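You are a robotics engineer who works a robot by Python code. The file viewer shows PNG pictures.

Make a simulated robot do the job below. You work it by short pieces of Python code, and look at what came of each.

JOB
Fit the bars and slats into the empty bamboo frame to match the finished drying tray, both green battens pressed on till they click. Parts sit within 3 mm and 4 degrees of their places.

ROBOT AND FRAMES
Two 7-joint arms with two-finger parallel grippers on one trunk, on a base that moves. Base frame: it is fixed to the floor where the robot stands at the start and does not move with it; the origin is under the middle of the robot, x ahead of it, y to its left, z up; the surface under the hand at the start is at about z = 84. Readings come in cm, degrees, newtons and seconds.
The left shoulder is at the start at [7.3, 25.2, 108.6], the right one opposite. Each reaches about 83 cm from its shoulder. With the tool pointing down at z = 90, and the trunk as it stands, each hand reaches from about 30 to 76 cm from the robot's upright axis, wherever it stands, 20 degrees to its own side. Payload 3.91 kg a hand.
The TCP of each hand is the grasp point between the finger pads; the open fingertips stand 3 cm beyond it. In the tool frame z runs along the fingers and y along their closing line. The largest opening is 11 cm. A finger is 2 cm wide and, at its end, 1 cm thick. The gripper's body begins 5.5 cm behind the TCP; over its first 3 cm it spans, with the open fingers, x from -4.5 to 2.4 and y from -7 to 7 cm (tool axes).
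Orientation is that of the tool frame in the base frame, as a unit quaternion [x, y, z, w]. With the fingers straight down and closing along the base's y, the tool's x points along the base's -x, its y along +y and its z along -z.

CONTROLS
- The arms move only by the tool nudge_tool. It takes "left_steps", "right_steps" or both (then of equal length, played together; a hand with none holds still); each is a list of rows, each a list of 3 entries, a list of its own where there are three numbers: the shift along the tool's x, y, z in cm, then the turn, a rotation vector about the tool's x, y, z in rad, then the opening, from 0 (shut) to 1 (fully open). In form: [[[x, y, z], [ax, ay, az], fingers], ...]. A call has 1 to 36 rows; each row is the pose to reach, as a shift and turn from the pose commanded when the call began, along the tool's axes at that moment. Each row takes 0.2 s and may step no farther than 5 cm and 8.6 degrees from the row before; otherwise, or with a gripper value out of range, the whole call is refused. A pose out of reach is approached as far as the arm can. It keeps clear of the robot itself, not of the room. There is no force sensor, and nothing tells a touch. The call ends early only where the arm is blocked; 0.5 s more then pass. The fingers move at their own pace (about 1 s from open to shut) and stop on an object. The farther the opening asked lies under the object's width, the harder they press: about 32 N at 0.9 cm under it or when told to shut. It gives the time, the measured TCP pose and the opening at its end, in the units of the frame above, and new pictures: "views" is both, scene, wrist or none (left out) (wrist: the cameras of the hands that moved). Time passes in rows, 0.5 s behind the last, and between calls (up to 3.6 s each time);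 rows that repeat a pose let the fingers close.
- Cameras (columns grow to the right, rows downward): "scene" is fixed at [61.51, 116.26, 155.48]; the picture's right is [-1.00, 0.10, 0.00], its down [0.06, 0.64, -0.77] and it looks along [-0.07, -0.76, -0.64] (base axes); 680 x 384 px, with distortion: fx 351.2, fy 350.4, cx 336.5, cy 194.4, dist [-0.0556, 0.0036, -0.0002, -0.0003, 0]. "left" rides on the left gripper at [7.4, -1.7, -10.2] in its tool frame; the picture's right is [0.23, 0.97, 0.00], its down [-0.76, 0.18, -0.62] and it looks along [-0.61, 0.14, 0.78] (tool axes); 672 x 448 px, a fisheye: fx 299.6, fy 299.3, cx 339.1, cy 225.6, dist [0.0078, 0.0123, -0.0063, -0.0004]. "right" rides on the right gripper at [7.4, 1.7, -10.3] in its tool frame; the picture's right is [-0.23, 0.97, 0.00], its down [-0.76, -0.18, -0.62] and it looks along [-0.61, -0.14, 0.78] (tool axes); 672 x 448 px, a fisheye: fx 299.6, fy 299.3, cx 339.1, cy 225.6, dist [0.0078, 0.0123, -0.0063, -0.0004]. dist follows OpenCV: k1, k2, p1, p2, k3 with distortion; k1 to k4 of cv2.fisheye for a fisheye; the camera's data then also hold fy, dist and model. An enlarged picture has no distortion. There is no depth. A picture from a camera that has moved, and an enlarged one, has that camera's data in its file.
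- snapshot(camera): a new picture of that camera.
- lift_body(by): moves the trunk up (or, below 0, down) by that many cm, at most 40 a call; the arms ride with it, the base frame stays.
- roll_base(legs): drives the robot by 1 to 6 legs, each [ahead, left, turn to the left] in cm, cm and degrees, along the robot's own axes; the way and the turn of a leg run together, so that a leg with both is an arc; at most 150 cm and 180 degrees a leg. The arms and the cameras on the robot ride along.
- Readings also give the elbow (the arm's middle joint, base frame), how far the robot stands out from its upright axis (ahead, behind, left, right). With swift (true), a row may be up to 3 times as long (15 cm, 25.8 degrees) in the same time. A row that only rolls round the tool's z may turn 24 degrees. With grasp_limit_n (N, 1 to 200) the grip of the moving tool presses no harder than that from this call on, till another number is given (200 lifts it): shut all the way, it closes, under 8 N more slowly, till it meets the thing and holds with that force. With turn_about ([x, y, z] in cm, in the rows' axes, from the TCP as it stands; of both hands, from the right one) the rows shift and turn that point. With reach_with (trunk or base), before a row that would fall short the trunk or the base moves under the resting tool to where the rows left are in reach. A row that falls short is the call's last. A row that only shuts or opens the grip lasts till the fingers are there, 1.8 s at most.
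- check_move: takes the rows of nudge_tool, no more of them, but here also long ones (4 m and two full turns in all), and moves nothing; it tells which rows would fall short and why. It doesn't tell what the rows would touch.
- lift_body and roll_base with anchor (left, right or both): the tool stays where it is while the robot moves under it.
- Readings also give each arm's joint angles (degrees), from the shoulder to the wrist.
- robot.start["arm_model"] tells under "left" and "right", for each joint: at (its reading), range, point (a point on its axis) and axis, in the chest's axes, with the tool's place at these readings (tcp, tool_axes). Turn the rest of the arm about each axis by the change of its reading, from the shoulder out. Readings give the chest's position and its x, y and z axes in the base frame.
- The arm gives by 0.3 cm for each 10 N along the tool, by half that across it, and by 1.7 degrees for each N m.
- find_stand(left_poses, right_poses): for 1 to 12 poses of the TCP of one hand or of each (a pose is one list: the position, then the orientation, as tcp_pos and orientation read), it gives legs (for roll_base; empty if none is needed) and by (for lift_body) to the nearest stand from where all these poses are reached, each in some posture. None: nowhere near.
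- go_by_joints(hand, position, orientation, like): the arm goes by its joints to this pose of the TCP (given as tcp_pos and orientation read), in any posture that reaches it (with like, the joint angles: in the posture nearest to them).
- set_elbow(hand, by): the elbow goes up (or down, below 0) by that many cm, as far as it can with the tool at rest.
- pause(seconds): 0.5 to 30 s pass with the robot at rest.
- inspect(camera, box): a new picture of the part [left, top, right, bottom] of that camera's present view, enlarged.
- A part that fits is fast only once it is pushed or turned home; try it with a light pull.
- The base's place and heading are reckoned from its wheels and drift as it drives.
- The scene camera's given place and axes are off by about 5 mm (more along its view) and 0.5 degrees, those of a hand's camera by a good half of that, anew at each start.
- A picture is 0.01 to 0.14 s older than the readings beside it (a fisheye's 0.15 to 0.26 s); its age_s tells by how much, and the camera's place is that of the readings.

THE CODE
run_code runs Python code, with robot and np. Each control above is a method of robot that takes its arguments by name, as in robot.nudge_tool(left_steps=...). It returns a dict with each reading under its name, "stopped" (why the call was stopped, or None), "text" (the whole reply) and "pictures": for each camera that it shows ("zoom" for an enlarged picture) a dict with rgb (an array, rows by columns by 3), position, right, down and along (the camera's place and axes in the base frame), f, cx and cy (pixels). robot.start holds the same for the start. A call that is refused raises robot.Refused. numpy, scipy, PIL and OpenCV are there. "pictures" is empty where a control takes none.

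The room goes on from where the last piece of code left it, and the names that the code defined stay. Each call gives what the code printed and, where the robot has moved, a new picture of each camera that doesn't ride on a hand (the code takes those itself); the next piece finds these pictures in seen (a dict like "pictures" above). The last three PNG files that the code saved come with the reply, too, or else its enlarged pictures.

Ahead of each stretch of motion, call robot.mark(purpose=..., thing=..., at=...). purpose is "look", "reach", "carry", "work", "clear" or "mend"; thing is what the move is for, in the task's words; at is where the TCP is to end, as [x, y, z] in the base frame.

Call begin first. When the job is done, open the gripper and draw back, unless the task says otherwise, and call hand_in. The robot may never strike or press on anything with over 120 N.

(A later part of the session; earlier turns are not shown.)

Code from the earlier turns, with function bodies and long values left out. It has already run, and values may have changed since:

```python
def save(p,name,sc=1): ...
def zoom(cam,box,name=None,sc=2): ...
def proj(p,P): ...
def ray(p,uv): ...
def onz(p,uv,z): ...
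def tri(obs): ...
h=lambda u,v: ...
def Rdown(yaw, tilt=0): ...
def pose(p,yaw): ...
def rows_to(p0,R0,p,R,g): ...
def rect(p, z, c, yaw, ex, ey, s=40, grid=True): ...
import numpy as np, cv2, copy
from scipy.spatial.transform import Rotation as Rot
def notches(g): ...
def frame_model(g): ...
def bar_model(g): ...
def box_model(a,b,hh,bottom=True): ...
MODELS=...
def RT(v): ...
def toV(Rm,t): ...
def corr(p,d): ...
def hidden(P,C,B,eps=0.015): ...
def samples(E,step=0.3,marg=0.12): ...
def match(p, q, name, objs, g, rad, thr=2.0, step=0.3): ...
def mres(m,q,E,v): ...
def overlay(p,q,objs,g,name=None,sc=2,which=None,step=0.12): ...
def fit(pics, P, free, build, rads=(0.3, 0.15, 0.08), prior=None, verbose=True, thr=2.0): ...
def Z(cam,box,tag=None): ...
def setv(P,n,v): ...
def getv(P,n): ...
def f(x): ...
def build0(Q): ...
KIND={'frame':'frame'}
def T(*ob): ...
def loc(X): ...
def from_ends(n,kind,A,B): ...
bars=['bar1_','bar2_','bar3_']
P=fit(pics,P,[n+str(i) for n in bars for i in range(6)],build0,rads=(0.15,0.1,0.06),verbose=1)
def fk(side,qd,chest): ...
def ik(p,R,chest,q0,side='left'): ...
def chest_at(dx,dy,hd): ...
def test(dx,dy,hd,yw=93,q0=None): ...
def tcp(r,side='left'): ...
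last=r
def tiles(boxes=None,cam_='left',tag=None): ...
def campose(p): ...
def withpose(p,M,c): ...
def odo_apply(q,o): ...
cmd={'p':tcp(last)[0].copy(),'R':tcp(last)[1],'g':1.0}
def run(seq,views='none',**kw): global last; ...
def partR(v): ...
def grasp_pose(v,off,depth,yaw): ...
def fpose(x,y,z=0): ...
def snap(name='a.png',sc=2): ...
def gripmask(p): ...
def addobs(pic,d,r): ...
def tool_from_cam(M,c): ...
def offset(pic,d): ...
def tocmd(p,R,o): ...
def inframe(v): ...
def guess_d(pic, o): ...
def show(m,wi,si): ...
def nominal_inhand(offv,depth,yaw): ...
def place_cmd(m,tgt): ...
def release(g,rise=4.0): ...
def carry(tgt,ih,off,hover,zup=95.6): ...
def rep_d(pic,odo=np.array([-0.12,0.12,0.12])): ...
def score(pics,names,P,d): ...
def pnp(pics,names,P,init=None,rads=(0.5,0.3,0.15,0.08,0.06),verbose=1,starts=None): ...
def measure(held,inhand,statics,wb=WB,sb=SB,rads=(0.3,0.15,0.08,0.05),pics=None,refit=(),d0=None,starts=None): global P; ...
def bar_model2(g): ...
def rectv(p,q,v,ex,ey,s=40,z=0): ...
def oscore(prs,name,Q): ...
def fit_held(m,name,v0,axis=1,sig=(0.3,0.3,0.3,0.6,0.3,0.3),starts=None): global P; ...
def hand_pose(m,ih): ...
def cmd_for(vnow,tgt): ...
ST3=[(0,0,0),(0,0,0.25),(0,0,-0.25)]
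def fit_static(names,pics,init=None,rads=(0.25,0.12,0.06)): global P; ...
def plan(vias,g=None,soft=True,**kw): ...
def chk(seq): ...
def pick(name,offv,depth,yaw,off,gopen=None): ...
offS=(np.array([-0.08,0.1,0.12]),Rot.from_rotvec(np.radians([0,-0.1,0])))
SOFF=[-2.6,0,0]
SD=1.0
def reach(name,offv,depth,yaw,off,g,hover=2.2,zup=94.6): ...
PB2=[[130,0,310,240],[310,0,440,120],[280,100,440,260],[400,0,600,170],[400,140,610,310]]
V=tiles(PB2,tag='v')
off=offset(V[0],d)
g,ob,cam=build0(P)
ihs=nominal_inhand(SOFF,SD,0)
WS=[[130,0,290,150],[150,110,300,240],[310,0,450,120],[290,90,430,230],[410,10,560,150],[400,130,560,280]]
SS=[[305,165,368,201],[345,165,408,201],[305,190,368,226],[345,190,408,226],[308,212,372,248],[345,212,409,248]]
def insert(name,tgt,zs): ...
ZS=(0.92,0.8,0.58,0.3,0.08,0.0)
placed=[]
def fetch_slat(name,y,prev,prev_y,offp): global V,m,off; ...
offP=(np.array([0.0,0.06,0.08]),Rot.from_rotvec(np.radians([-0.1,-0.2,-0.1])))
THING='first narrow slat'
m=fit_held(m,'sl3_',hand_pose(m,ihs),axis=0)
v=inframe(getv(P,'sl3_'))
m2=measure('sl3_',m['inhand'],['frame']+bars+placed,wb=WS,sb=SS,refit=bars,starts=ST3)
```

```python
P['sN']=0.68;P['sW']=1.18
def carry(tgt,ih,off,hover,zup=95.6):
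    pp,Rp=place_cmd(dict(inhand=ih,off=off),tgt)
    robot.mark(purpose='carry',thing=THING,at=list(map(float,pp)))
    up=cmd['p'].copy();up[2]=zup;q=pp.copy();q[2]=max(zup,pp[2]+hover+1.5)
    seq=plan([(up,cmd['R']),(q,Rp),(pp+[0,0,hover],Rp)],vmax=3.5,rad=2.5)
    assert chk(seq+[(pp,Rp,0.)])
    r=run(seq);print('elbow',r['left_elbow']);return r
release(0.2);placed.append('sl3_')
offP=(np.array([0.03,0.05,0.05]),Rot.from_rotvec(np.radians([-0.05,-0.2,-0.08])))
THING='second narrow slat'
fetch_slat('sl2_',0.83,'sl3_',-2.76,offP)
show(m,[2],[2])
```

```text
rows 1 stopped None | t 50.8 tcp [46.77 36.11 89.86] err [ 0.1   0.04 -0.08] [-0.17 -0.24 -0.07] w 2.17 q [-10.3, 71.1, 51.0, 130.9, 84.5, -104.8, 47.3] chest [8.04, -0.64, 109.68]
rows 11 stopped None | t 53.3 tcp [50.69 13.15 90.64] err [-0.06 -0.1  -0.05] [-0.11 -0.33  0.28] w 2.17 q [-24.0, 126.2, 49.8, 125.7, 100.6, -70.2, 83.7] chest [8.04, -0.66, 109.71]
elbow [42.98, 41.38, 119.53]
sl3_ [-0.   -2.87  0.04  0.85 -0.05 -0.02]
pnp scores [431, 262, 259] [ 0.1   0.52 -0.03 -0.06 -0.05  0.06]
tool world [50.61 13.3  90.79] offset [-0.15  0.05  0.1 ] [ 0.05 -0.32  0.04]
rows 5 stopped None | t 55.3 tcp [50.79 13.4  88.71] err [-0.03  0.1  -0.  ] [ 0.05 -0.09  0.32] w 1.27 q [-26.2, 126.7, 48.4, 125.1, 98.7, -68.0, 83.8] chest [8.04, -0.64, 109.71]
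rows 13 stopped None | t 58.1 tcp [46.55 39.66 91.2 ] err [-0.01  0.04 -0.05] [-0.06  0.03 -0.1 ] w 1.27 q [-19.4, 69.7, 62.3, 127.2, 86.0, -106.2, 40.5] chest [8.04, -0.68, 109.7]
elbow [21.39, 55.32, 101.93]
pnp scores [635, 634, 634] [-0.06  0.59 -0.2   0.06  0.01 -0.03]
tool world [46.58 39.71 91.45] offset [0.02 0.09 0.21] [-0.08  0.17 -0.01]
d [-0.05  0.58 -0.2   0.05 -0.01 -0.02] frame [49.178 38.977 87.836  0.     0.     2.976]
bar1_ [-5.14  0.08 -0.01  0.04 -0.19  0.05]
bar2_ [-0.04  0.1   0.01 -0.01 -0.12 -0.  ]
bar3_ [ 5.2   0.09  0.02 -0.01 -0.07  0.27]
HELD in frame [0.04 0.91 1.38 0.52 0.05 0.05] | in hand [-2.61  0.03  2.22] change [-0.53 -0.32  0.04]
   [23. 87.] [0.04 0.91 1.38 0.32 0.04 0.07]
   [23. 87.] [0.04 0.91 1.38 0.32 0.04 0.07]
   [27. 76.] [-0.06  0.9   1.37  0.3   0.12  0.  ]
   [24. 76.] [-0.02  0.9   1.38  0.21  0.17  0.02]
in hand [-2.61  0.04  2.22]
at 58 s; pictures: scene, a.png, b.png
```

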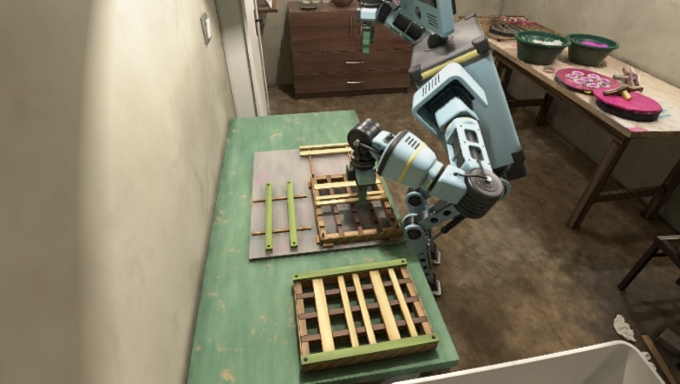

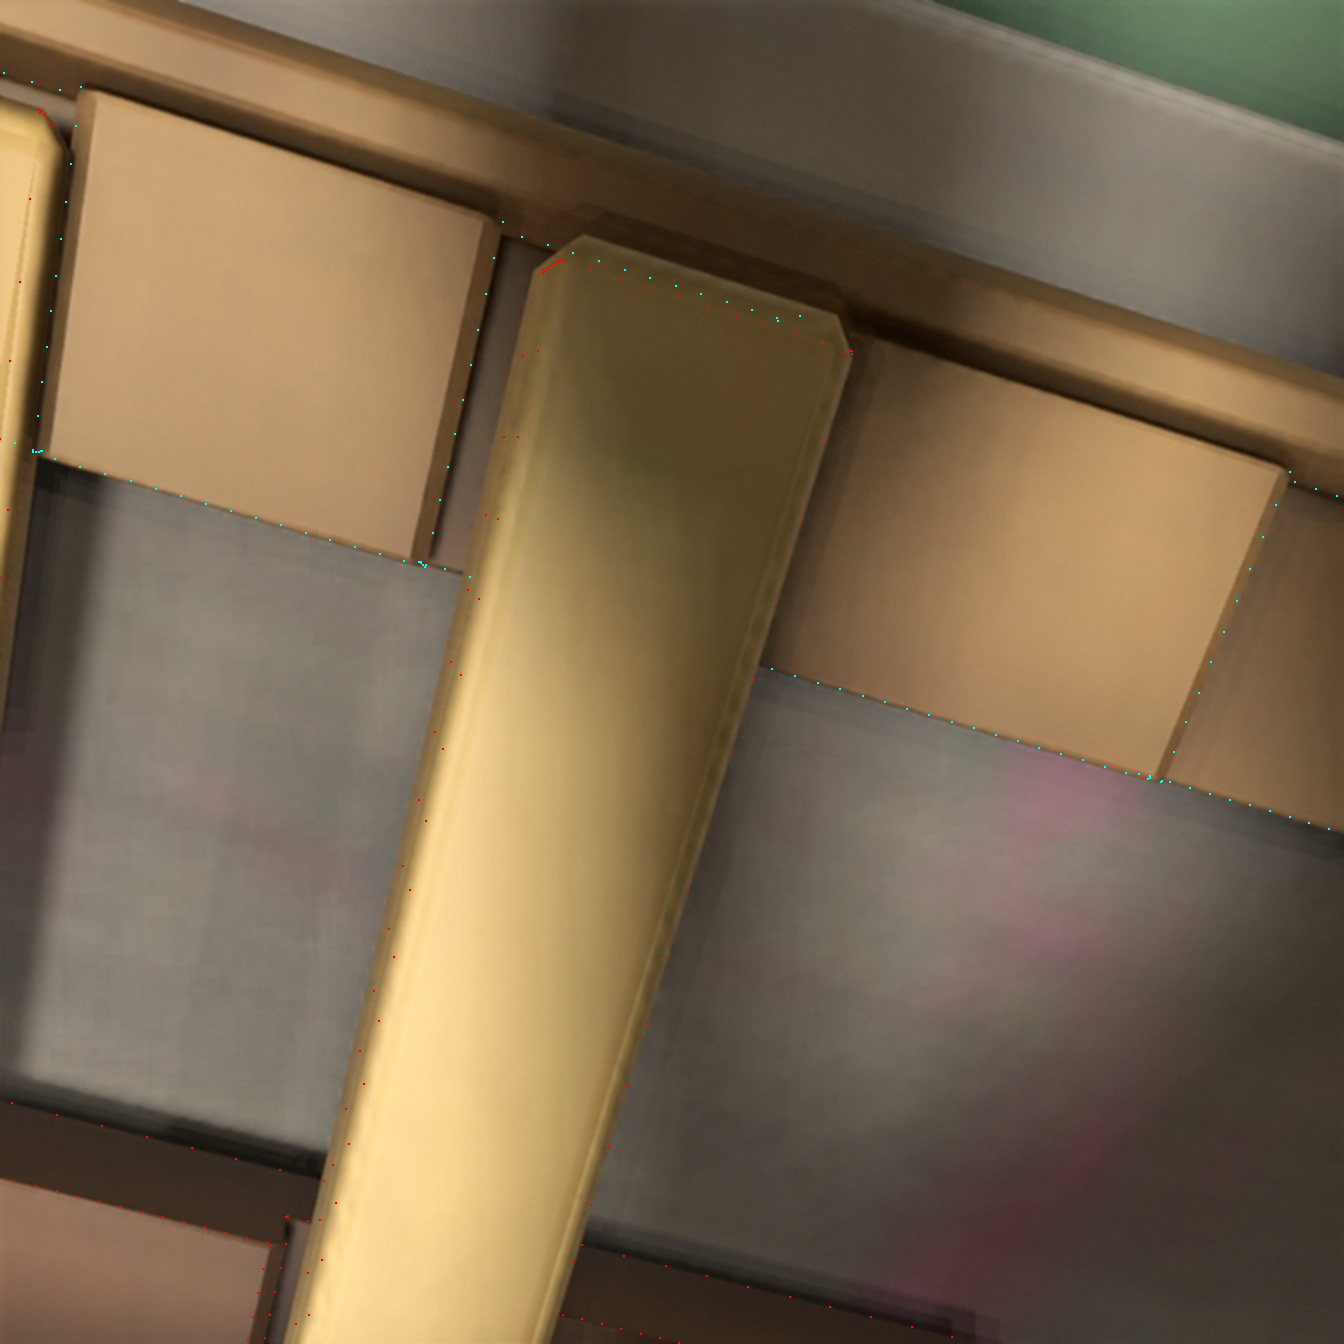

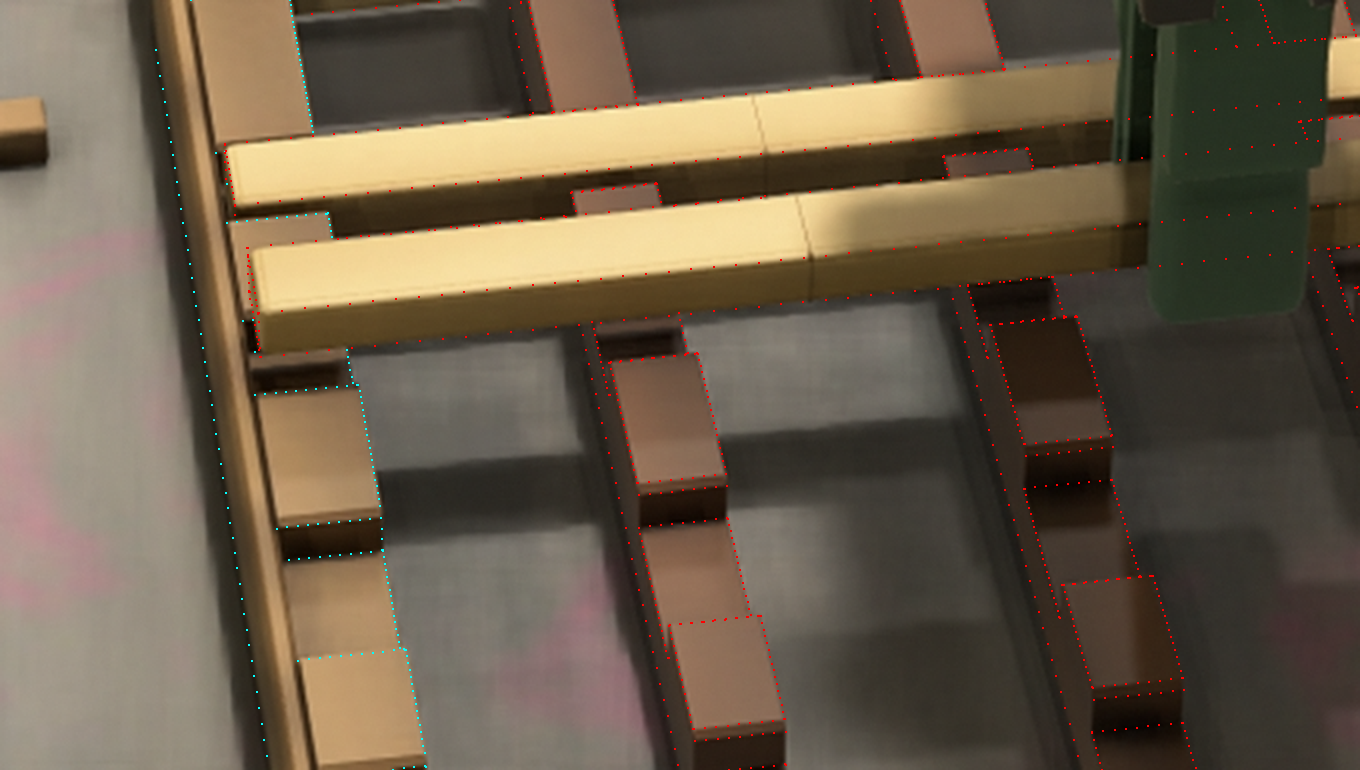

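```python
def slat_model(a,b,hh):
    E,B=box_model(a,b,hh);X=[]
    for k in range(4):
        for s in (-1,1): X.append([(s*a,-b+0.12,-0.05),(s*a,b-0.12,-0.05)])
    return np.concatenate([E,np.array(X)]),B
MODELS['W']=lambda g:slat_model(g['sl'],g['sW'],g['sh']);MODELS['N']=lambda g:slat_model(g['sl'],g['sN'],g['sh'])
m=fit_held(m,'sl2_',hand_pose(m,ihs),axis=0)
v=inframe(getv(P,'sl2_'));assert abs(v[0]+0.06)<0.03 and abs(v[1]-0.9)<0.03
setv(P,'sl3_',fpose(0,-2.76,0.13))
r=insert('sl2_',fpose(0.0,0.835,0.15),ZS)
m2=measure('sl2_',m['inhand'],['frame']+bars+placed,wb=WS,sb=SS,refit=bars,starts=ST3)
show(m2,[2],[2])
```

```text
[ 23. 111.] [-0.    0.86  1.33  0.29 -0.04  0.04]
   [ 23. 111.] [-0.    0.86  1.33  0.3  -0.03  0.05]
   [39. 79.] [-0.06  0.9   1.37  0.28  0.14 -0.01]
   [36. 76.] [-0.06  0.85  1.33  0.27  0.18 -0.07]
in hand [-2.56 -0.01  2.27]
Traceback (most recent call last):
  File "code46", line 9, in <module>
    v=inframe(getv(P,'sl2_'));assert abs(v[0]+0.06)<0.03 and abs(v[1]-0.9)<0.03
                                     ^^^^^^^^^^^^^^^^^^^^^^^^^^^^^^^^^^^^^^^^^^
AssertionError
at 58 s; pictures: none, as the robot has not moved
```

```python
def fit_slat(m,name):
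    # silhouette from the wrist camera gives x,y; scene gives height, pitch and yaw
    global P
    W=KIND[name]=='W';v0=hand_pose(m,(np.array([-2.58,0,2.06]),ihs[1]))
    keep=dict(MODELS);Q0=dict(P)
    def sil(a,b):
        E=[[(-a,s*b,z),(a,s*b,z)] for s,z in ((-1,-0.68),(1,-0.1))]+[[(-a,-b+0.15,-0.1),(-a,b-0.15,-0.1)]]*5
        return np.array(E,float),np.array([[(-a+.05,-b+.05,-0.7),(a-.05,b-.05,-0.1)]])
    MODELS['silW']=lambda g:sil(10.47,1.195);MODELS['silN']=lambda g:sil(10.47,0.695)
    MODELS['scW']=lambda g:slat_model(10.445,1.155,0.79);MODELS['scN']=lambda g:slat_model(10.445,0.66,0.79)
    Vs=[m['V'][2],m['V'][3]];prs=[(p,corr(p,m['d'])) for p in Vs]+[(p,corr(p,getv(P,'scene'))) for p in m['S']];cq={id(p):q for p,q in prs}
    def b(Q):
        o={n:(k,getv(Q,n)) for n,k in KIND.items()}
        oo={c:{**o,name:(pre+KIND[name],getv(Q,name))} for c,pre in (('left','sil'),('scene','sc'))}
        return Q,(lambda p:oo[p['cam']]),(lambda p:cq[id(p)])
    res=[]
    for dx,dy in ((0,0),(0.12,0),(-0.12,0),(0,0.05),(0,-0.05)):
        Q=dict(P);setv(Q,name,v0+[dx,dy,0,0,0,0])
        Q=fit([(p,[name]) for p in Vs],Q,[name+'0',name+'1',name+'5'],b,rads=(0.1,0.06,0.04),prior={name+'5':(v0[5],0.2)},verbose=0,thr=1.0)
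        g,o,cm=b(Q);sc=0
        for p in Vs:
            mm=match(p,cm(p),name,o(p),g,0.05,1.0)
            if mm is not None: sc+=np.exp(-0.5*(mres(mm,cm(p),MODELS['sil'+KIND[name]](g)[0],getv(Q,name))/mm['sc']/0.012)**2).sum()
        res.append((sc,getv(Q,name)))
    res.sort(key=lambda a:-a[0])
    for s_,v in res: print('  wrist',int(s_),inframe(v).round(2))
    v=res[0][1];Q=dict(P);setv(Q,name,v)
    Q=fit([(p,[name]) for p in m['S']],Q,[name+'2',name+'4'],b,rads=(0.2,0.1,0.06),prior={name+'2':(v[2],0.2),name+'4':(v[4],0.4)},verbose=0)
    Q=fit([(p,[name]) for p in Vs],Q,[name+'0',name+'1',name+'5'],b,rads=(0.04,),prior={name+'5':(v0[5],0.2)},verbose=0,thr=1.0)
    v=getv(Q,name);setv(P,name,v);print('SLAT in frame',inframe(v).round(2))
    pw,Rw=tool_from_cam(*campose(corr(m['V'][0],m['d'])));m['inhand']=(Rw.inv().apply(v[:3]-pw),Rw.inv()*partR(v));print('in hand',m['inhand'][0].round(2))
    g,o,cm=b(Q);overlay(Vs[0],cm(Vs[0]),o(Vs[0]),g,'a.png',step=0.05)
    return m
m=fit_slat(m,'sl2_')
v=inframe(getv(P,'sl2_'));assert abs(v[0]+0.06)<0.03 and abs(v[1]-0.89)<0.03
setv(P,'sl3_',fpose(0,-2.76,0.13))
r=insert('sl2_',fpose(0.0,0.835,0.15),ZS)
m2=measure('sl2_',m['inhand'],['frame']+bars+placed,wb=WS,sb=SS,refit=bars,starts=ST3)
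g,ob,cam=build0(P);overlay(m2['V'][2],corr(m2['V'][2],m2['d']),ob(0),P,'b.png');overlay(m2['S'][2],cam(m2['S'][2]),ob(0),P,'c.png')
```

```text
Traceback (most recent call last):
  File "code47", line 35, in <module>
    m=fit_slat(m,'sl2_')
  File "code47", line 20, in fit_slat
    Q=fit([(p,[name]) for p in Vs],Q,[name+'0',name+'1',name+'5'],b,rads=(0.1,0.06,0.04),prior={name+'5':(v0[5],0.2)},verbose=0,thr=1.0)
  File "code9", line 182, in fit
    s=least_squares(lambda y:f(x0+y),np.zeros(len(x0)),method='lm',max_nfev=8*(len(free)+1),diff_step=None)
ValueError: Method 'lm' doesn't work when the number of residuals is less than the number of variables.
at 58 s; pictures: none, as the robot has not moved
```

```python
def fit_slat(m,name):
    global P
    v0=hand_pose(m,(np.array([-2.58,0,2.06]),ihs[1]))
    def sil(a,b):
        E=[[(-a,s*b,z),(a,s*b,z)] for s,z in ((-1,-0.68),(1,-0.1))]+[[(-a,-b+0.15,-0.1),(-a,b-0.15,-0.1)]]*5
        return np.array(E,float),np.array([[(-a+.05,-b+.05,-0.7),(a-.05,b-.05,-0.1)]])
    MODELS['silW']=lambda g:sil(10.47,1.195);MODELS['silN']=lambda g:sil(10.47,0.695)
    MODELS['scW']=lambda g:slat_model(10.445,1.155,0.79);MODELS['scN']=lambda g:slat_model(10.445,0.66,0.79)
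    Vs=[m['V'][2],m['V'][3]];prs=[(p,corr(p,m['d'])) for p in Vs]+[(p,corr(p,getv(P,'scene'))) for p in m['S']];cq={id(p):q for p,q in prs}
    def b(Q):
        o={n:(k,getv(Q,n)) for n,k in KIND.items()}
        oo={c:{**o,name:(pre+KIND[name],getv(Q,name))} for c,pre in (('left','sil'),('scene','sc'))}
        return Q,(lambda p:oo[p['cam']]),(lambda p:cq[id(p)])
    res=[];pr={name+'0':(v0[0],0.2),name+'1':(v0[1],0.1),name+'5':(v0[5],0.2)}
    for dx,dy in ((0,0),(0.12,0),(-0.12,0),(0,0.05),(0,-0.05)):
        Q=dict(P);setv(Q,name,v0+[dx,dy,0,0,0,0])
        Q=fit([(p,[name]) for p in Vs],Q,[name+'0',name+'1',name+'5'],b,rads=(0.1,0.06,0.04),prior=pr,verbose=0,thr=1.0)
        g,o,cm=b(Q);sc=0
        for p in Vs:
            mm=match(p,cm(p),name,o(p),g,0.05,1.0)
            if mm is not None: sc+=np.exp(-0.5*(mres(mm,cm(p),MODELS['sil'+KIND[name]](g)[0],getv(Q,name))/mm['sc']/0.012)**2).sum()
        res.append((sc,getv(Q,name)))
    res.sort(key=lambda a:-a[0])
    for s_,v in res: print('  wrist',int(s_),inframe(v).round(2))
    v=res[0][1];Q=dict(P);setv(Q,name,v)
    Q=fit([(p,[name]) for p in m['S']],Q,[name+'2',name+'4'],b,rads=(0.2,0.1,0.06),prior={name+'2':(v[2],0.2),name+'4':(v[4],0.4)},verbose=0)
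    Q=fit([(p,[name]) for p in Vs],Q,[name+'0',name+'1',name+'5'],b,rads=(0.04,),prior=pr,verbose=0,thr=1.0)
    v=getv(Q,name);setv(P,name,v);print('SLAT in frame',inframe(v).round(2))
    pw,Rw=tool_from_cam(*campose(corr(m['V'][0],m['d'])));m['inhand']=(Rw.inv().apply(v[:3]-pw),Rw.inv()*partR(v));print('in hand',m['inhand'][0].round(2))
    g,o,cm=b(Q);overlay(Vs[0],cm(Vs[0]),o(Vs[0]),g,'a.png',step=0.05)
    return m
m=fit_slat(m,'sl2_')
```

```text
wrist 28 [-0.04  0.87  1.54 -0.01  0.37  0.1 ]
  wrist 28 [-0.04  0.87  1.54 -0.01  0.37  0.1 ]
  wrist 14 [ 0.02  0.88  1.54 -0.01  0.37  0.12]
  wrist 14 [ 0.02  0.88  1.54 -0.01  0.37  0.12]
  wrist 14 [ 0.02  0.88  1.54 -0.01  0.37  0.12]
SLAT in frame [-0.07  0.87  1.34 -0.01 -0.12  0.03]
in hand [-2.5  -0.    2.26]
at 58 s; pictures: a.png
```

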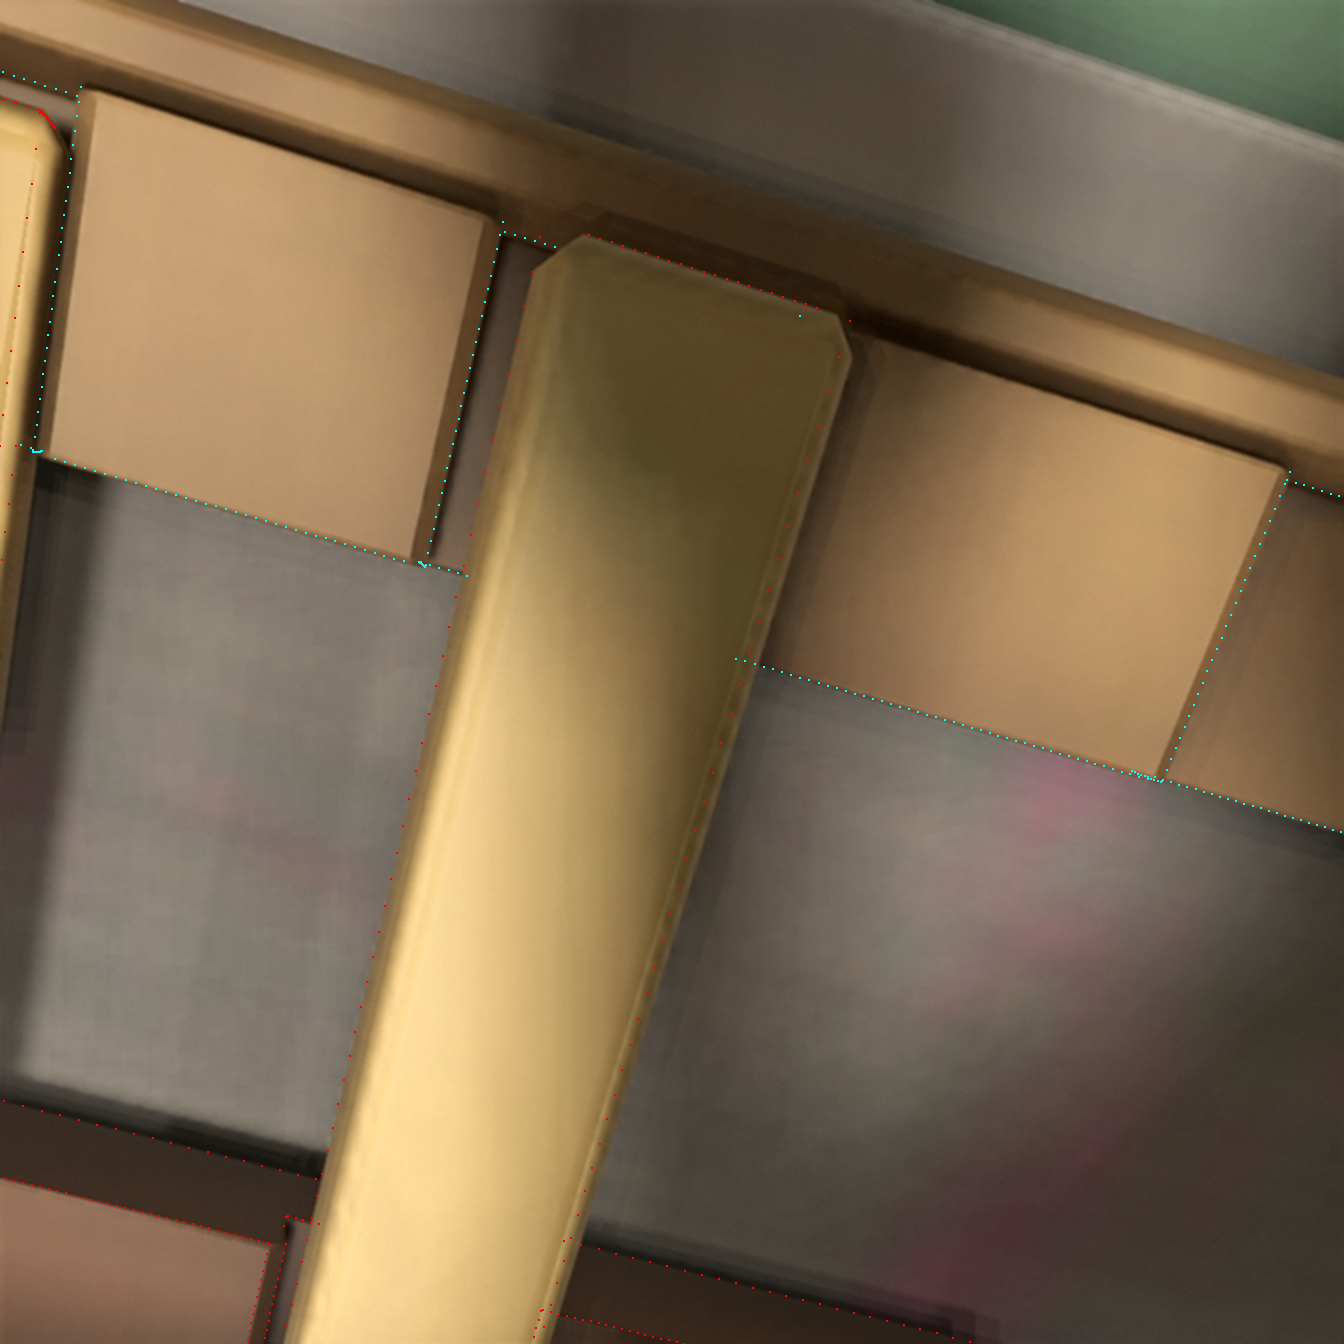

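```python
setv(P,'sl2_',fpose(-0.05,0.875,1.36)+np.array([0,0,0,0,0,0.05]))
setv(P,'sl3_',fpose(0,-2.76,0.13))
r=insert('sl2_',fpose(0.0,0.835,0.15),ZS)
m2=measure('sl2_',(np.array([-2.53,0,2.08]),ihs[1]),['frame']+bars+placed,wb=WS,sb=SS,refit=bars,starts=ST3)
show(m2,[2],[2])
```

```text
delta [ 0.05 -0.04 -1.21] [-0.   -0.   -0.05]
rows 6 stopped None | t 59.4 tcp [46.7  39.64 89.91] err [ 0.09  0.05 -0.13] [-0.06  0.26  0.07] w 1.27 q [-19.9, 69.3, 60.6, 127.3, 84.5, -104.4, 40.3] chest [8.06, -0.69, 109.7]
pnp scores [565, 564, 564] [-0.05  0.59 -0.2  -0.02  0.03 -0.02]
tool world [46.63 39.68 90.23] offset [0.01 0.09 0.19] [-0.05  0.03  0.06]
d [-0.05  0.59 -0.2   0.    0.05 -0.01] frame [49.177 38.979 87.836  0.     0.     2.966]
bar1_ [-5.14  0.07 -0.01  0.05 -0.17  0.07]
bar2_ [-0.05  0.07  0.01 -0.01 -0.14  0.02]
bar3_ [ 5.19  0.08  0.01 -0.02 -0.07  0.28]
HELD in frame [-0.01  0.85  0.18  0.43  0.05  0.02] | in hand [-2.5   0.01  2.2 ] change [-0.41 -0.18  0.1 ]
at 59 s; pictures: scene, a.png, b.png
```

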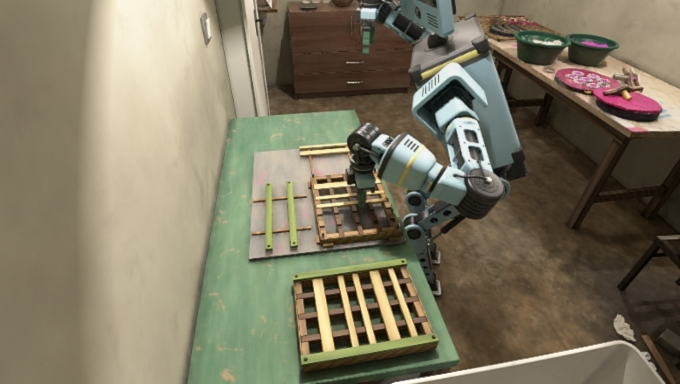

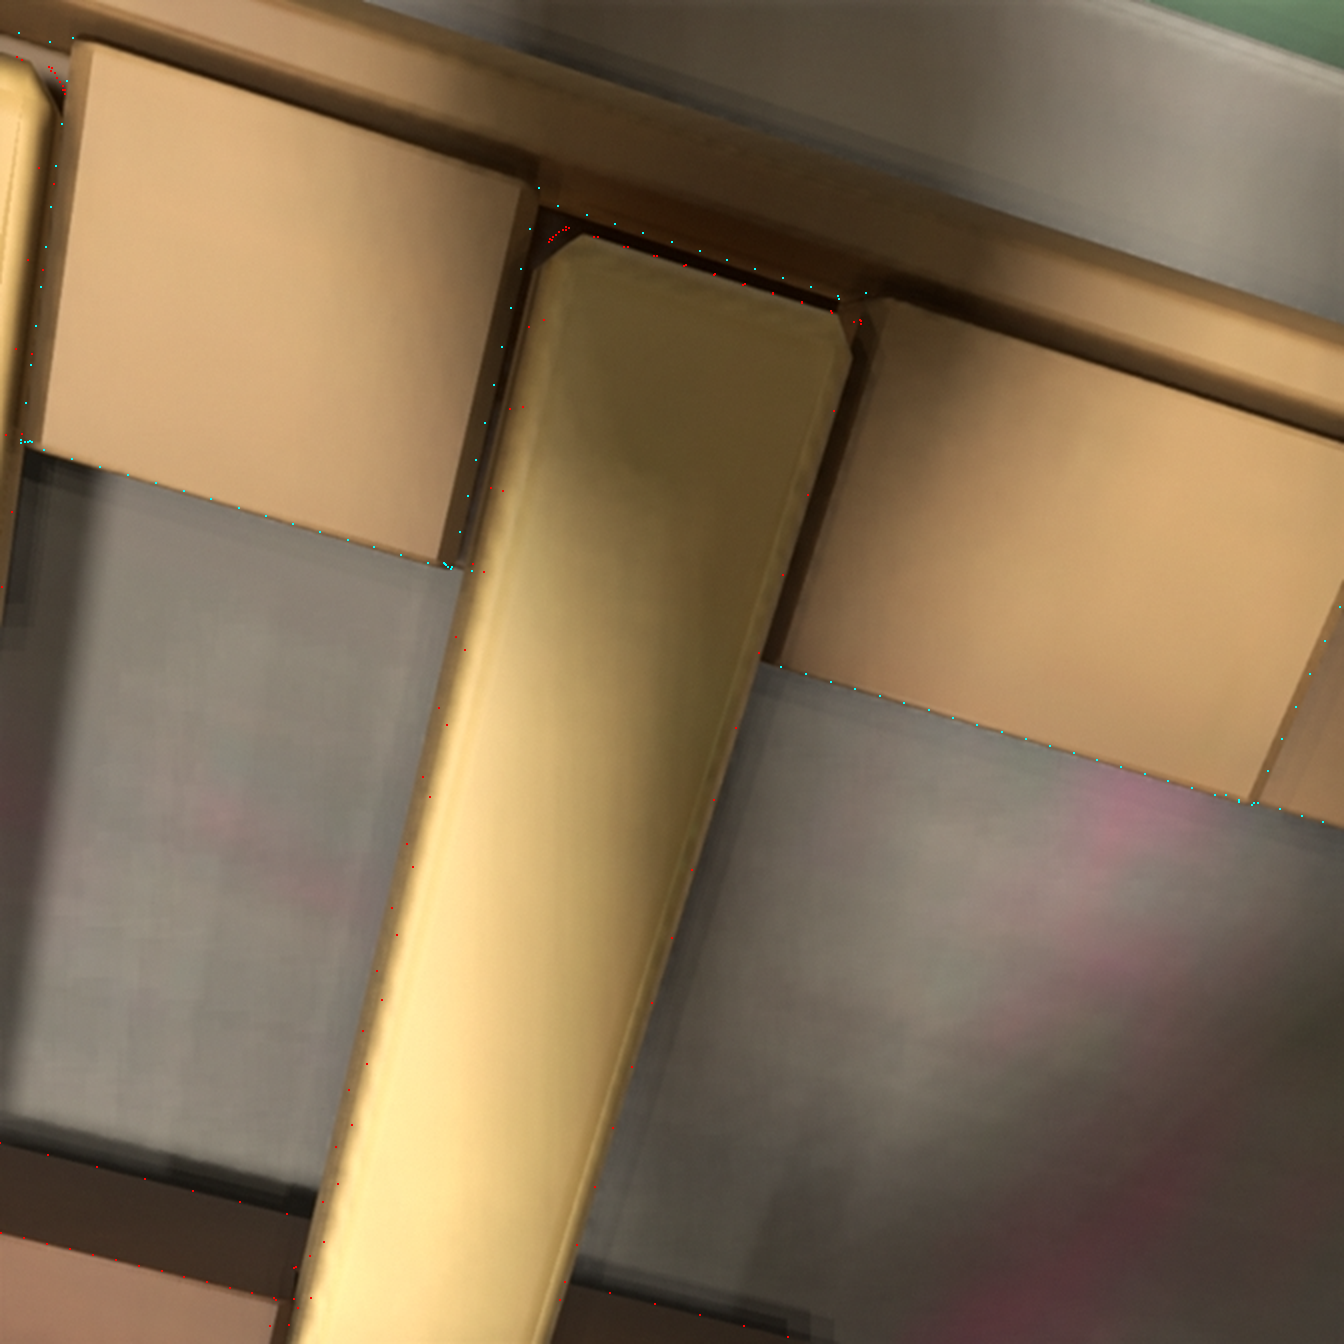

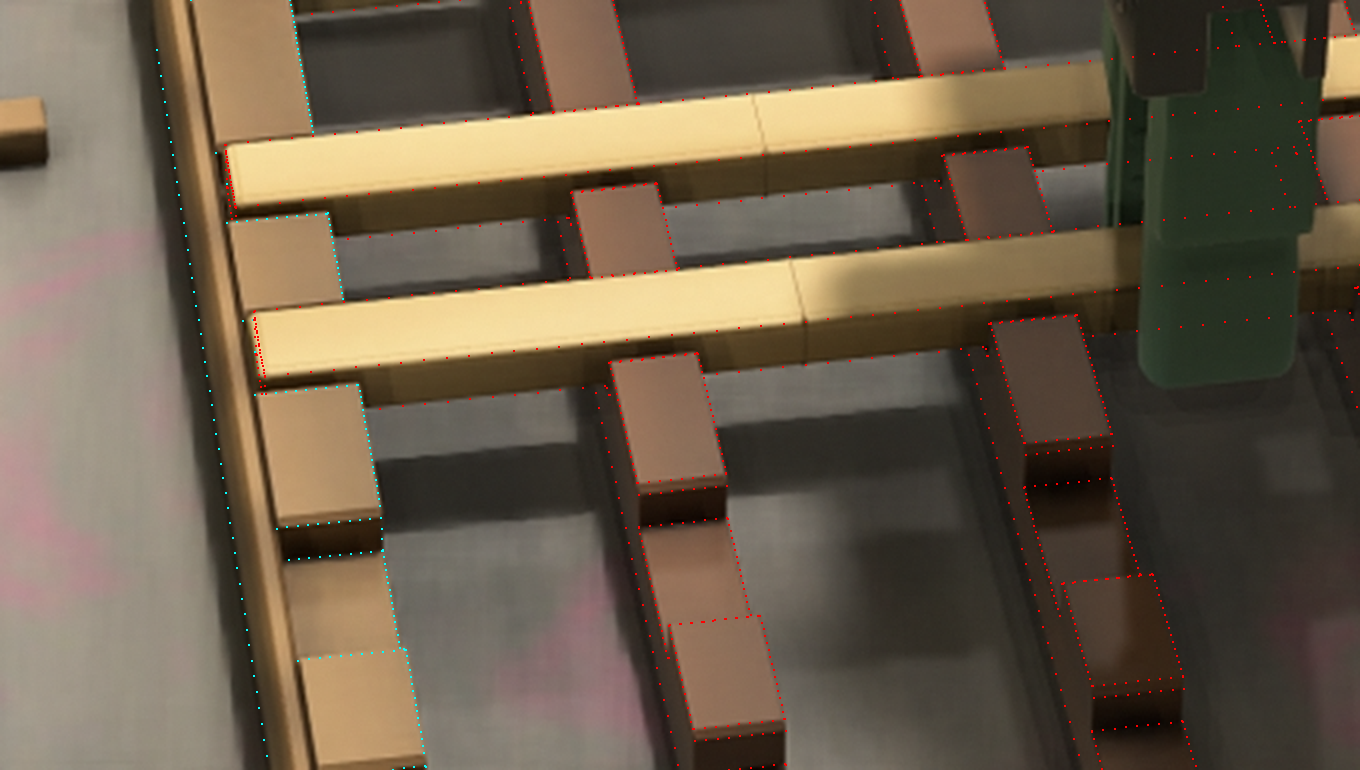

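```python
def fetch_slat(name,y,prev,prev_y,offp):
    global off,m,V
    W=KIND[name]=='W'
    r=reach(name,SOFF,SD,0,offS,0.30 if W else 0.21,hover=2.0)
    V=tiles(PB2,tag='v');setv(P,prev,fpose(-0.01,prev_y,0.12))
    d=pnp(V,list(KIND),P,init=rep_d(V[0]),starts=ST3);addobs(V[0],d,last);off=offset(V[0],d)
    g,ob,cam=build0(P);overlay(V[1],corr(V[1],d),ob(0),P,'c.png')
    assert np.abs(off[0]-offS[0]).max()<0.3 and np.degrees(off[1].magnitude())<0.8
    r=pick(name,SOFF,SD,0,off)
    assert abs(r['left_gripper_width']-(2.29 if W else 1.3))<0.15
    r=carry(fpose(0,y,0.1),(np.array([-2.55,0,2.06]),ihs[1]),offp,1.3,zup=94.6)
    m=measure(name,ihs,['frame']+bars+placed,wb=WS,sb=SS,refit=bars,starts=ST3)
    m=fit_slat(m,name);g,ob,cam=build0(P);overlay(m['S'][4],cam(m['S'][4]),ob(0),P,'b.png')
release(0.19);placed.append('sl2_')
offP=(np.array([0.02,0.08,0.1]),Rot.from_rotvec(np.radians([-0.05,-0.05,0])))
THING='second wide slat'
fetch_slat('sl1_',5.53,'sl2_',0.83,offP)
```

```text
rows 1 stopped None | t 60.0 tcp [46.67 39.64 89.91] err [ 0.06  0.05 -0.13] [-0.06  0.26  0.07] w 2.07 q [-19.9, 69.3, 60.6, 127.3, 84.5, -104.4, 40.3] chest [8.04, -0.69, 109.7]
rows 13 stopped None | t 62.8 tcp [50.96  9.12 90.53] err [ 0.   -0.05 -0.17] [ 0.   -0.21  0.25] w 3.31 q [-32.4, 131.2, 59.5, 122.1, 99.9, -72.9, 88.1] chest [7.95, -0.67, 109.67]
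elbow [45.58, 38.19, 118.14]
pnp scores [372, 284, 262] [ 0.11  0.55 -0.24 -0.06 -0.32  0.08]
tool world [50.87  9.27 90.93] offset [-0.09  0.11  0.23] [-0.14 -0.34 -0.01]
rows 6 stopped None | t 64.5 tcp [51.09  9.05 88.46] err [ 0.12 -0.11 -0.12] [-0.14  0.01  0.25] w 2.28 q [-35.2, 131.4, 59.0, 121.7, 97.7, -71.4, 88.5] chest [8.03, -0.71, 109.57]
rows 16 stopped None | t 68.0 tcp [46.42 44.23 91.17] err [ 0.1  -0.06 -0.03] [ 0.07 -0.16  0.01] w 2.28 q [-29.3, 66.5, 71.8, 122.6, 85.2, -104.4, 31.3] chest [7.98, -0.65, 109.91]
elbow [18.79, 55.46, 102.75]
pnp scores [524, 523, 523] [-0.03  0.43  0.13 -0.03  0.04  0.07]
tool world [46.4  44.32 91.23] offset [0.07 0.03 0.03] [ 0.07 -0.2   0.11]
d [-0.03  0.42  0.13 -0.05  0.04  0.09] frame [49.175 38.981 87.836  0.     0.     2.958]
bar1_ [-5.14  0.06 -0.01  0.04 -0.16  0.05]
bar2_ [-0.04  0.06  0.    0.02 -0.15  0.01]
bar3_ [ 5.2   0.08  0.01 -0.01 -0.08  0.28]
HELD in frame [ 0.01  5.44  1.66  0.72 -0.42  0.03] | in hand [-2.5  -0.03  1.74] change [-0.61 -0.26  0.08]
  wrist 47 [-0.01  5.49  1.34  0.11 -0.16  0.06]
  wrist 37 [ 0.04  5.56  1.34  0.11 -0.16  0.06]
  wrist 32 [ 0.04  5.48  1.34  0.11 -0.16  0.06]
  wrist 30 [ 0.04  5.49  1.34  0.11 -0.16  0.08]
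  wrist 23 [ 0.16  5.49  1.34  0.11 -0.16  0.07]
SLAT in frame [0.01 5.48 1.52 0.11 0.23 0.06]
in hand [-2.5  -0.    1.88]
at 68 s; pictures: scene, c.png, a.png, b.png
```

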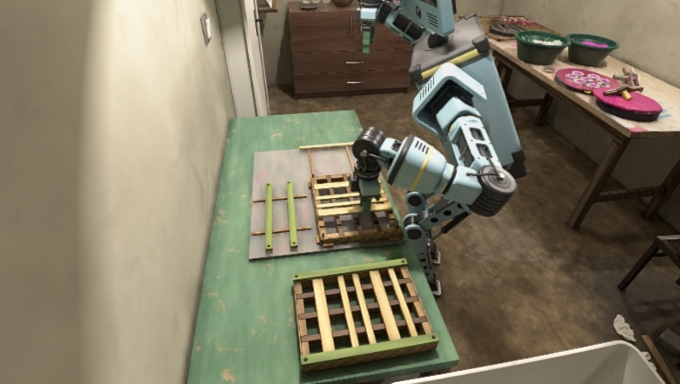

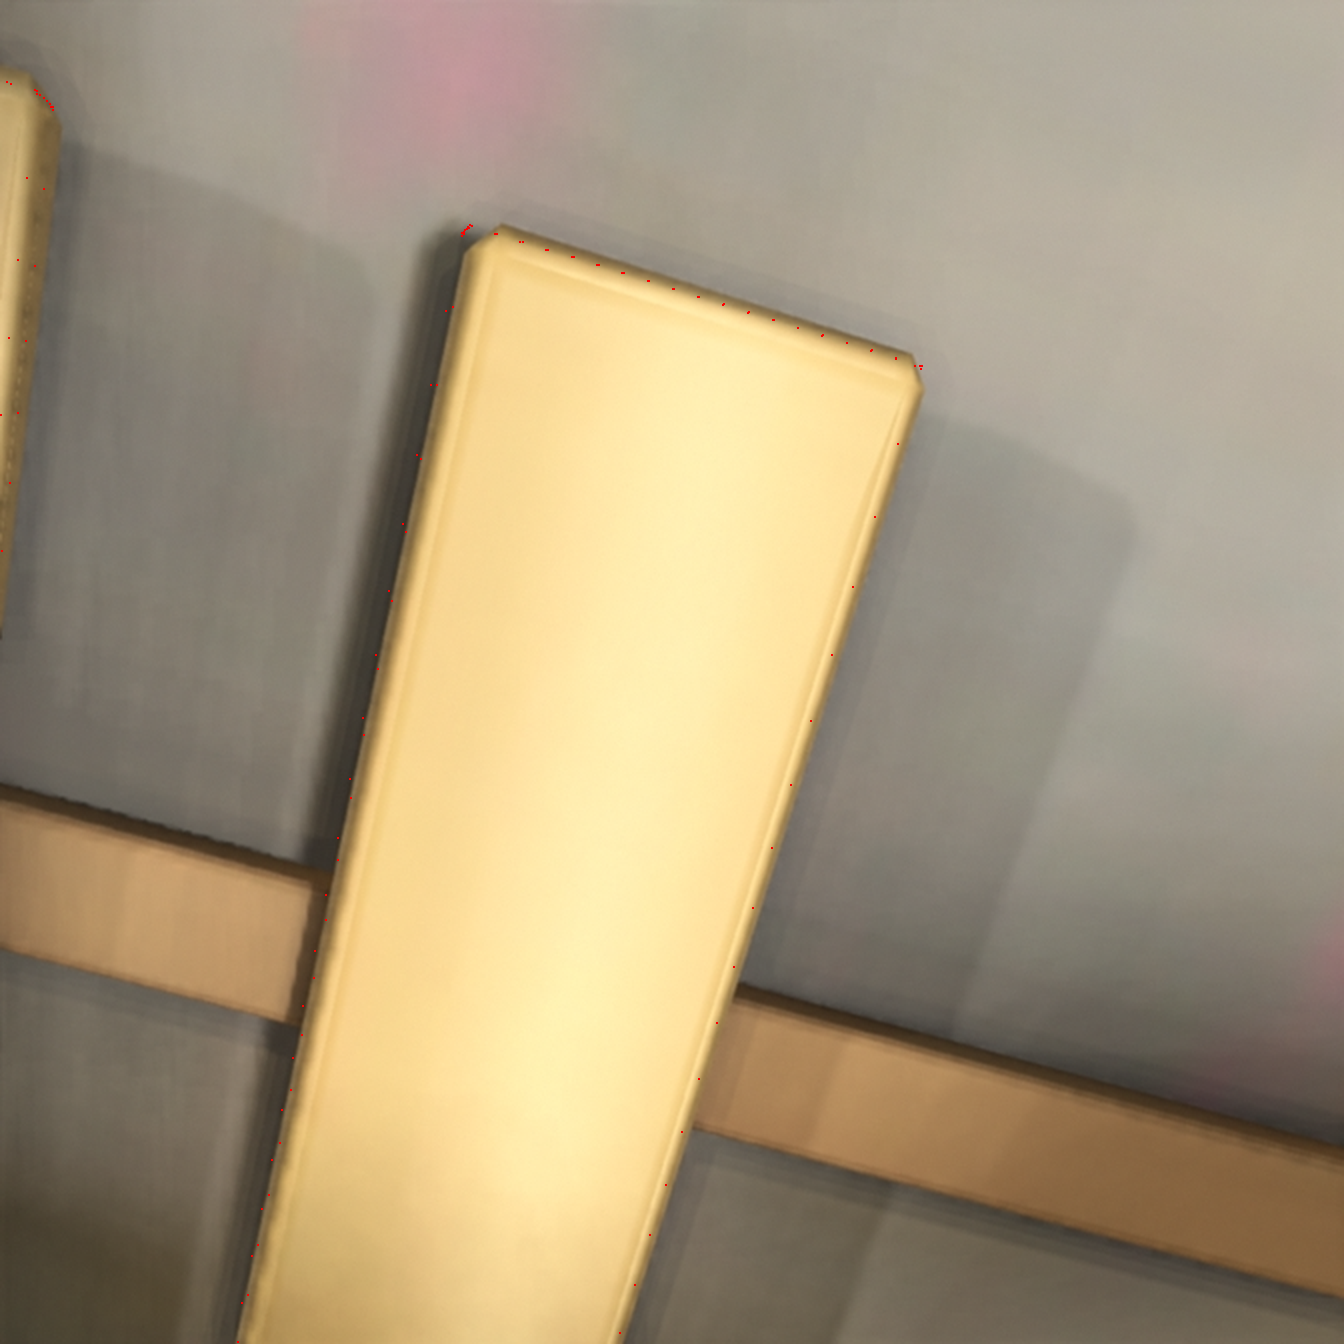

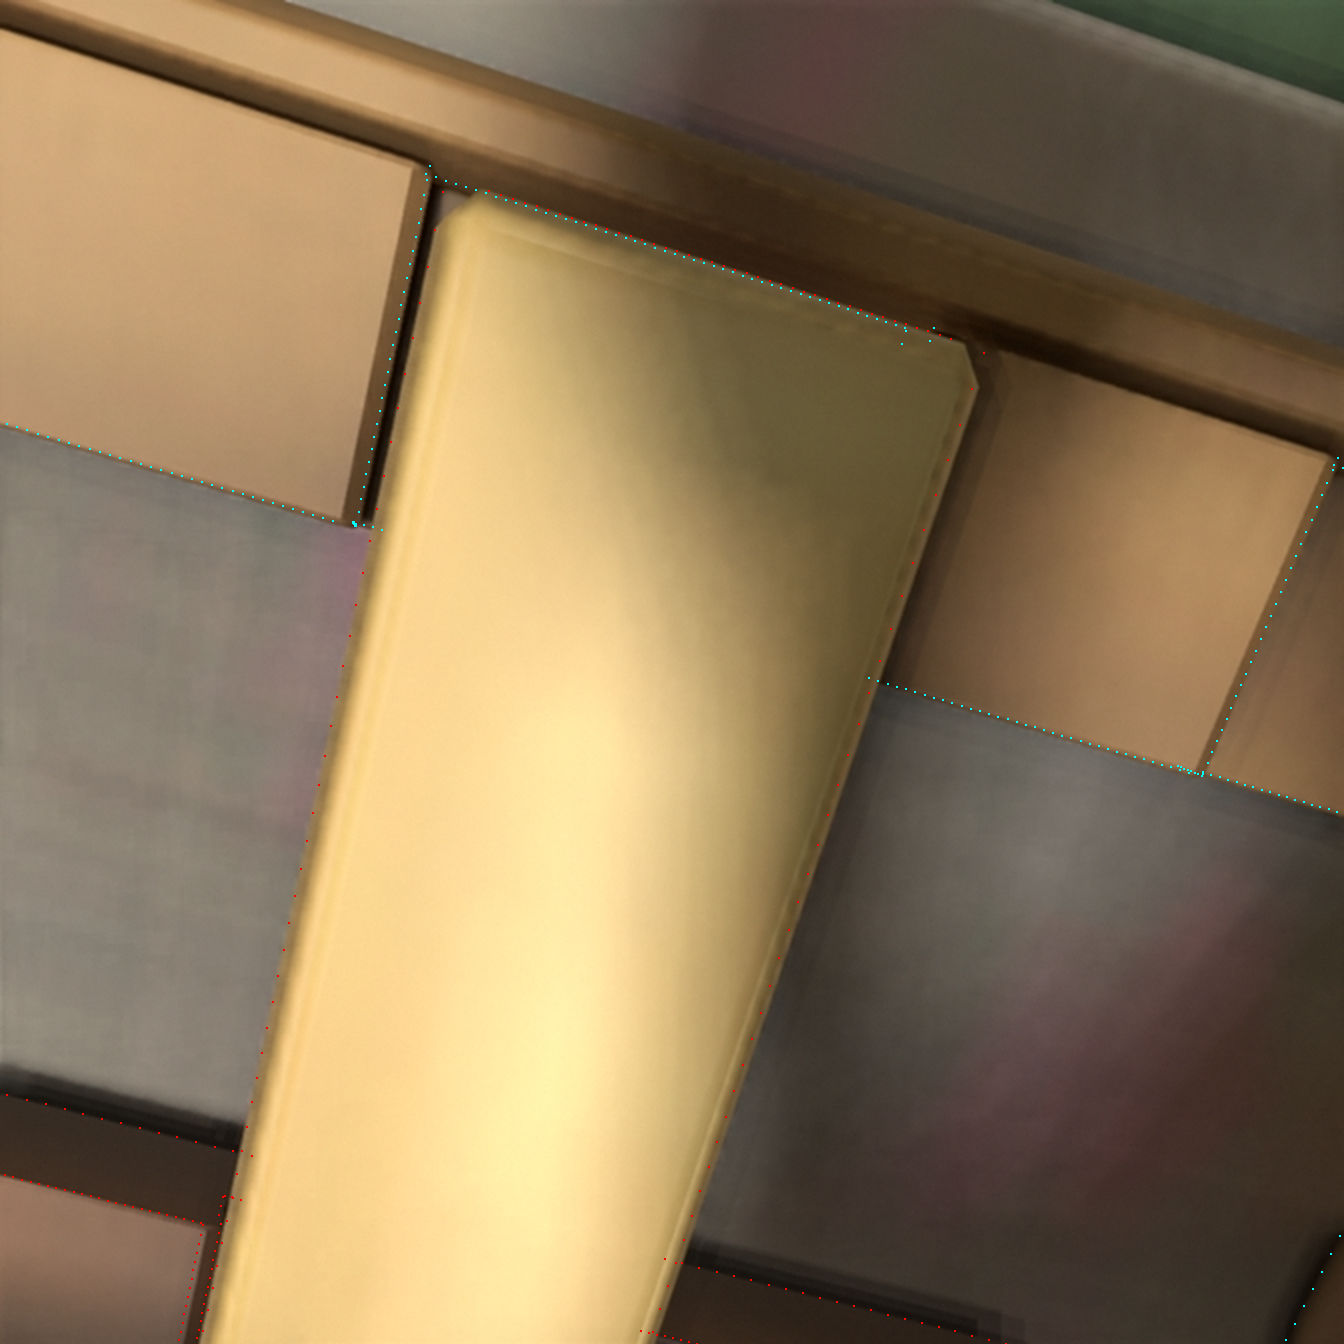

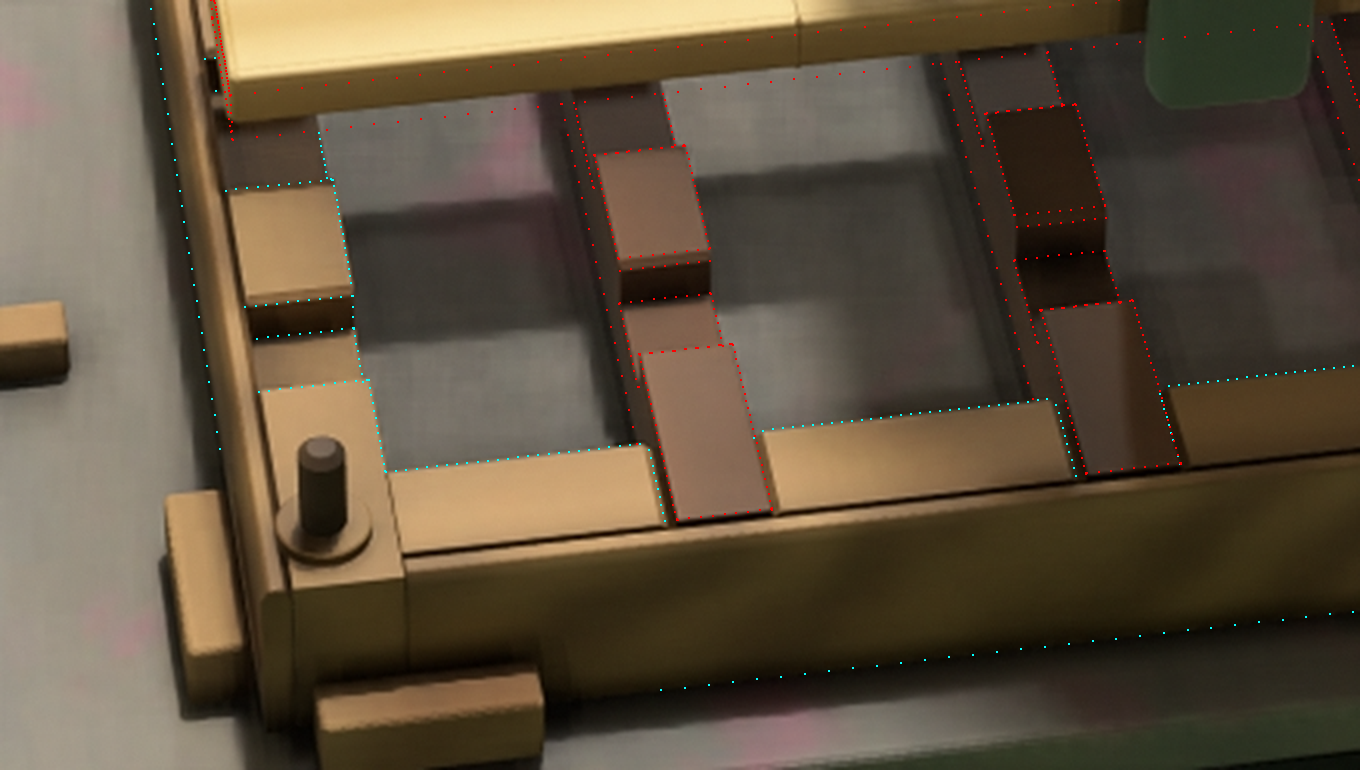

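```python
def slat_z(m,name):
    global P
    v=getv(P,name);res=[]
    def b(Q):
        o={n:(k,getv(Q,n)) for n,k in KIND.items()};o[name]=('sc'+KIND[name],getv(Q,name))
        return Q,(lambda p:o),(lambda p:corr(p,getv(Q,'scene')))
    for dz in (-0.15,0,0.15):
        for dp in (-0.6,0,0.6):
            Q=dict(P);Q[name+'2']+=dz;Q[name+'4']+=dp
            Q=fit([(p,[name]) for p in m['S']],Q,[name+'2',name+'4'],b,rads=(0.12,0.06),prior={name+'2':(v[2],0.3),name+'4':(v[4],0.8)},verbose=0)
            res.append((oscore([(p,corr(p,getv(P,'scene'))) for p in m['S']],name,Q)[1],getv(Q,name)))
    res.sort(key=lambda a:-a[0]);print([(int(a),inframe(v)[[2,4]].round(2).tolist()) for a,v in res[:5]])
    setv(P,name,res[0][1]);print('SLAT',inframe(res[0][1]).round(2))
slat_z(m,'sl1_')
v=inframe(getv(P,'sl1_'));assert abs(v[2]-1.68)<0.08
r=insert('sl1_',fpose(0.0,5.53,0.15),(0.9,0.72,0.5,0.26,0.07,0))
m2=measure('sl1_',(np.array([-2.5,0,1.76]),ihs[1]),['frame']+bars+placed,wb=WS,sb=SS,refit=bars,starts=ST3)
show(m2,[2],[2])
```

```text
[(139, [1.68, -0.39]), (139, [1.68, -0.39]), (139, [1.68, -0.39]), (138, [1.68, -0.39]), (133, [1.68, -0.37])]
SLAT [ 0.01  5.48  1.68  0.11 -0.39  0.06]
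delta [-0.    0.06 -1.51] [-0.13  0.38 -0.06]
rows 6 stopped None | t 69.5 tcp [46.34 44.39 89.68] err [ 0.02  0.04 -0.  ] [ 0.07 -0.2   0.18] w 2.28 q [-29.8, 65.9, 69.6, 122.3, 83.8, -102.2, 30.6] chest [7.97, -0.69, 109.91]
pnp scores [454, 454, 453] [-0.13  0.47 -0.06  0.17  0.11  0.06]
tool world [46.36 44.42 89.82] offset [0.04 0.07 0.13] [0.19 0.03 0.15]
d [-0.13  0.51 -0.05  0.25  0.13  0.1 ] frame [49.182 38.995 87.836  0.     0.     2.922]
bar1_ [-5.15  0.06  0.02 -0.06 -0.14  0.04]
bar2_ [-0.05  0.06  0.01  0.01 -0.15  0.03]
bar3_ [ 5.19  0.06  0.   -0.02 -0.08  0.29]
HELD in frame [-0.06  5.5   0.1   0.87  0.49 -0.43] | in hand [-2.5  -0.07  1.85] change [-0.75  0.03  0.57]
at 70 s; pictures: scene, a.png, b.png
```

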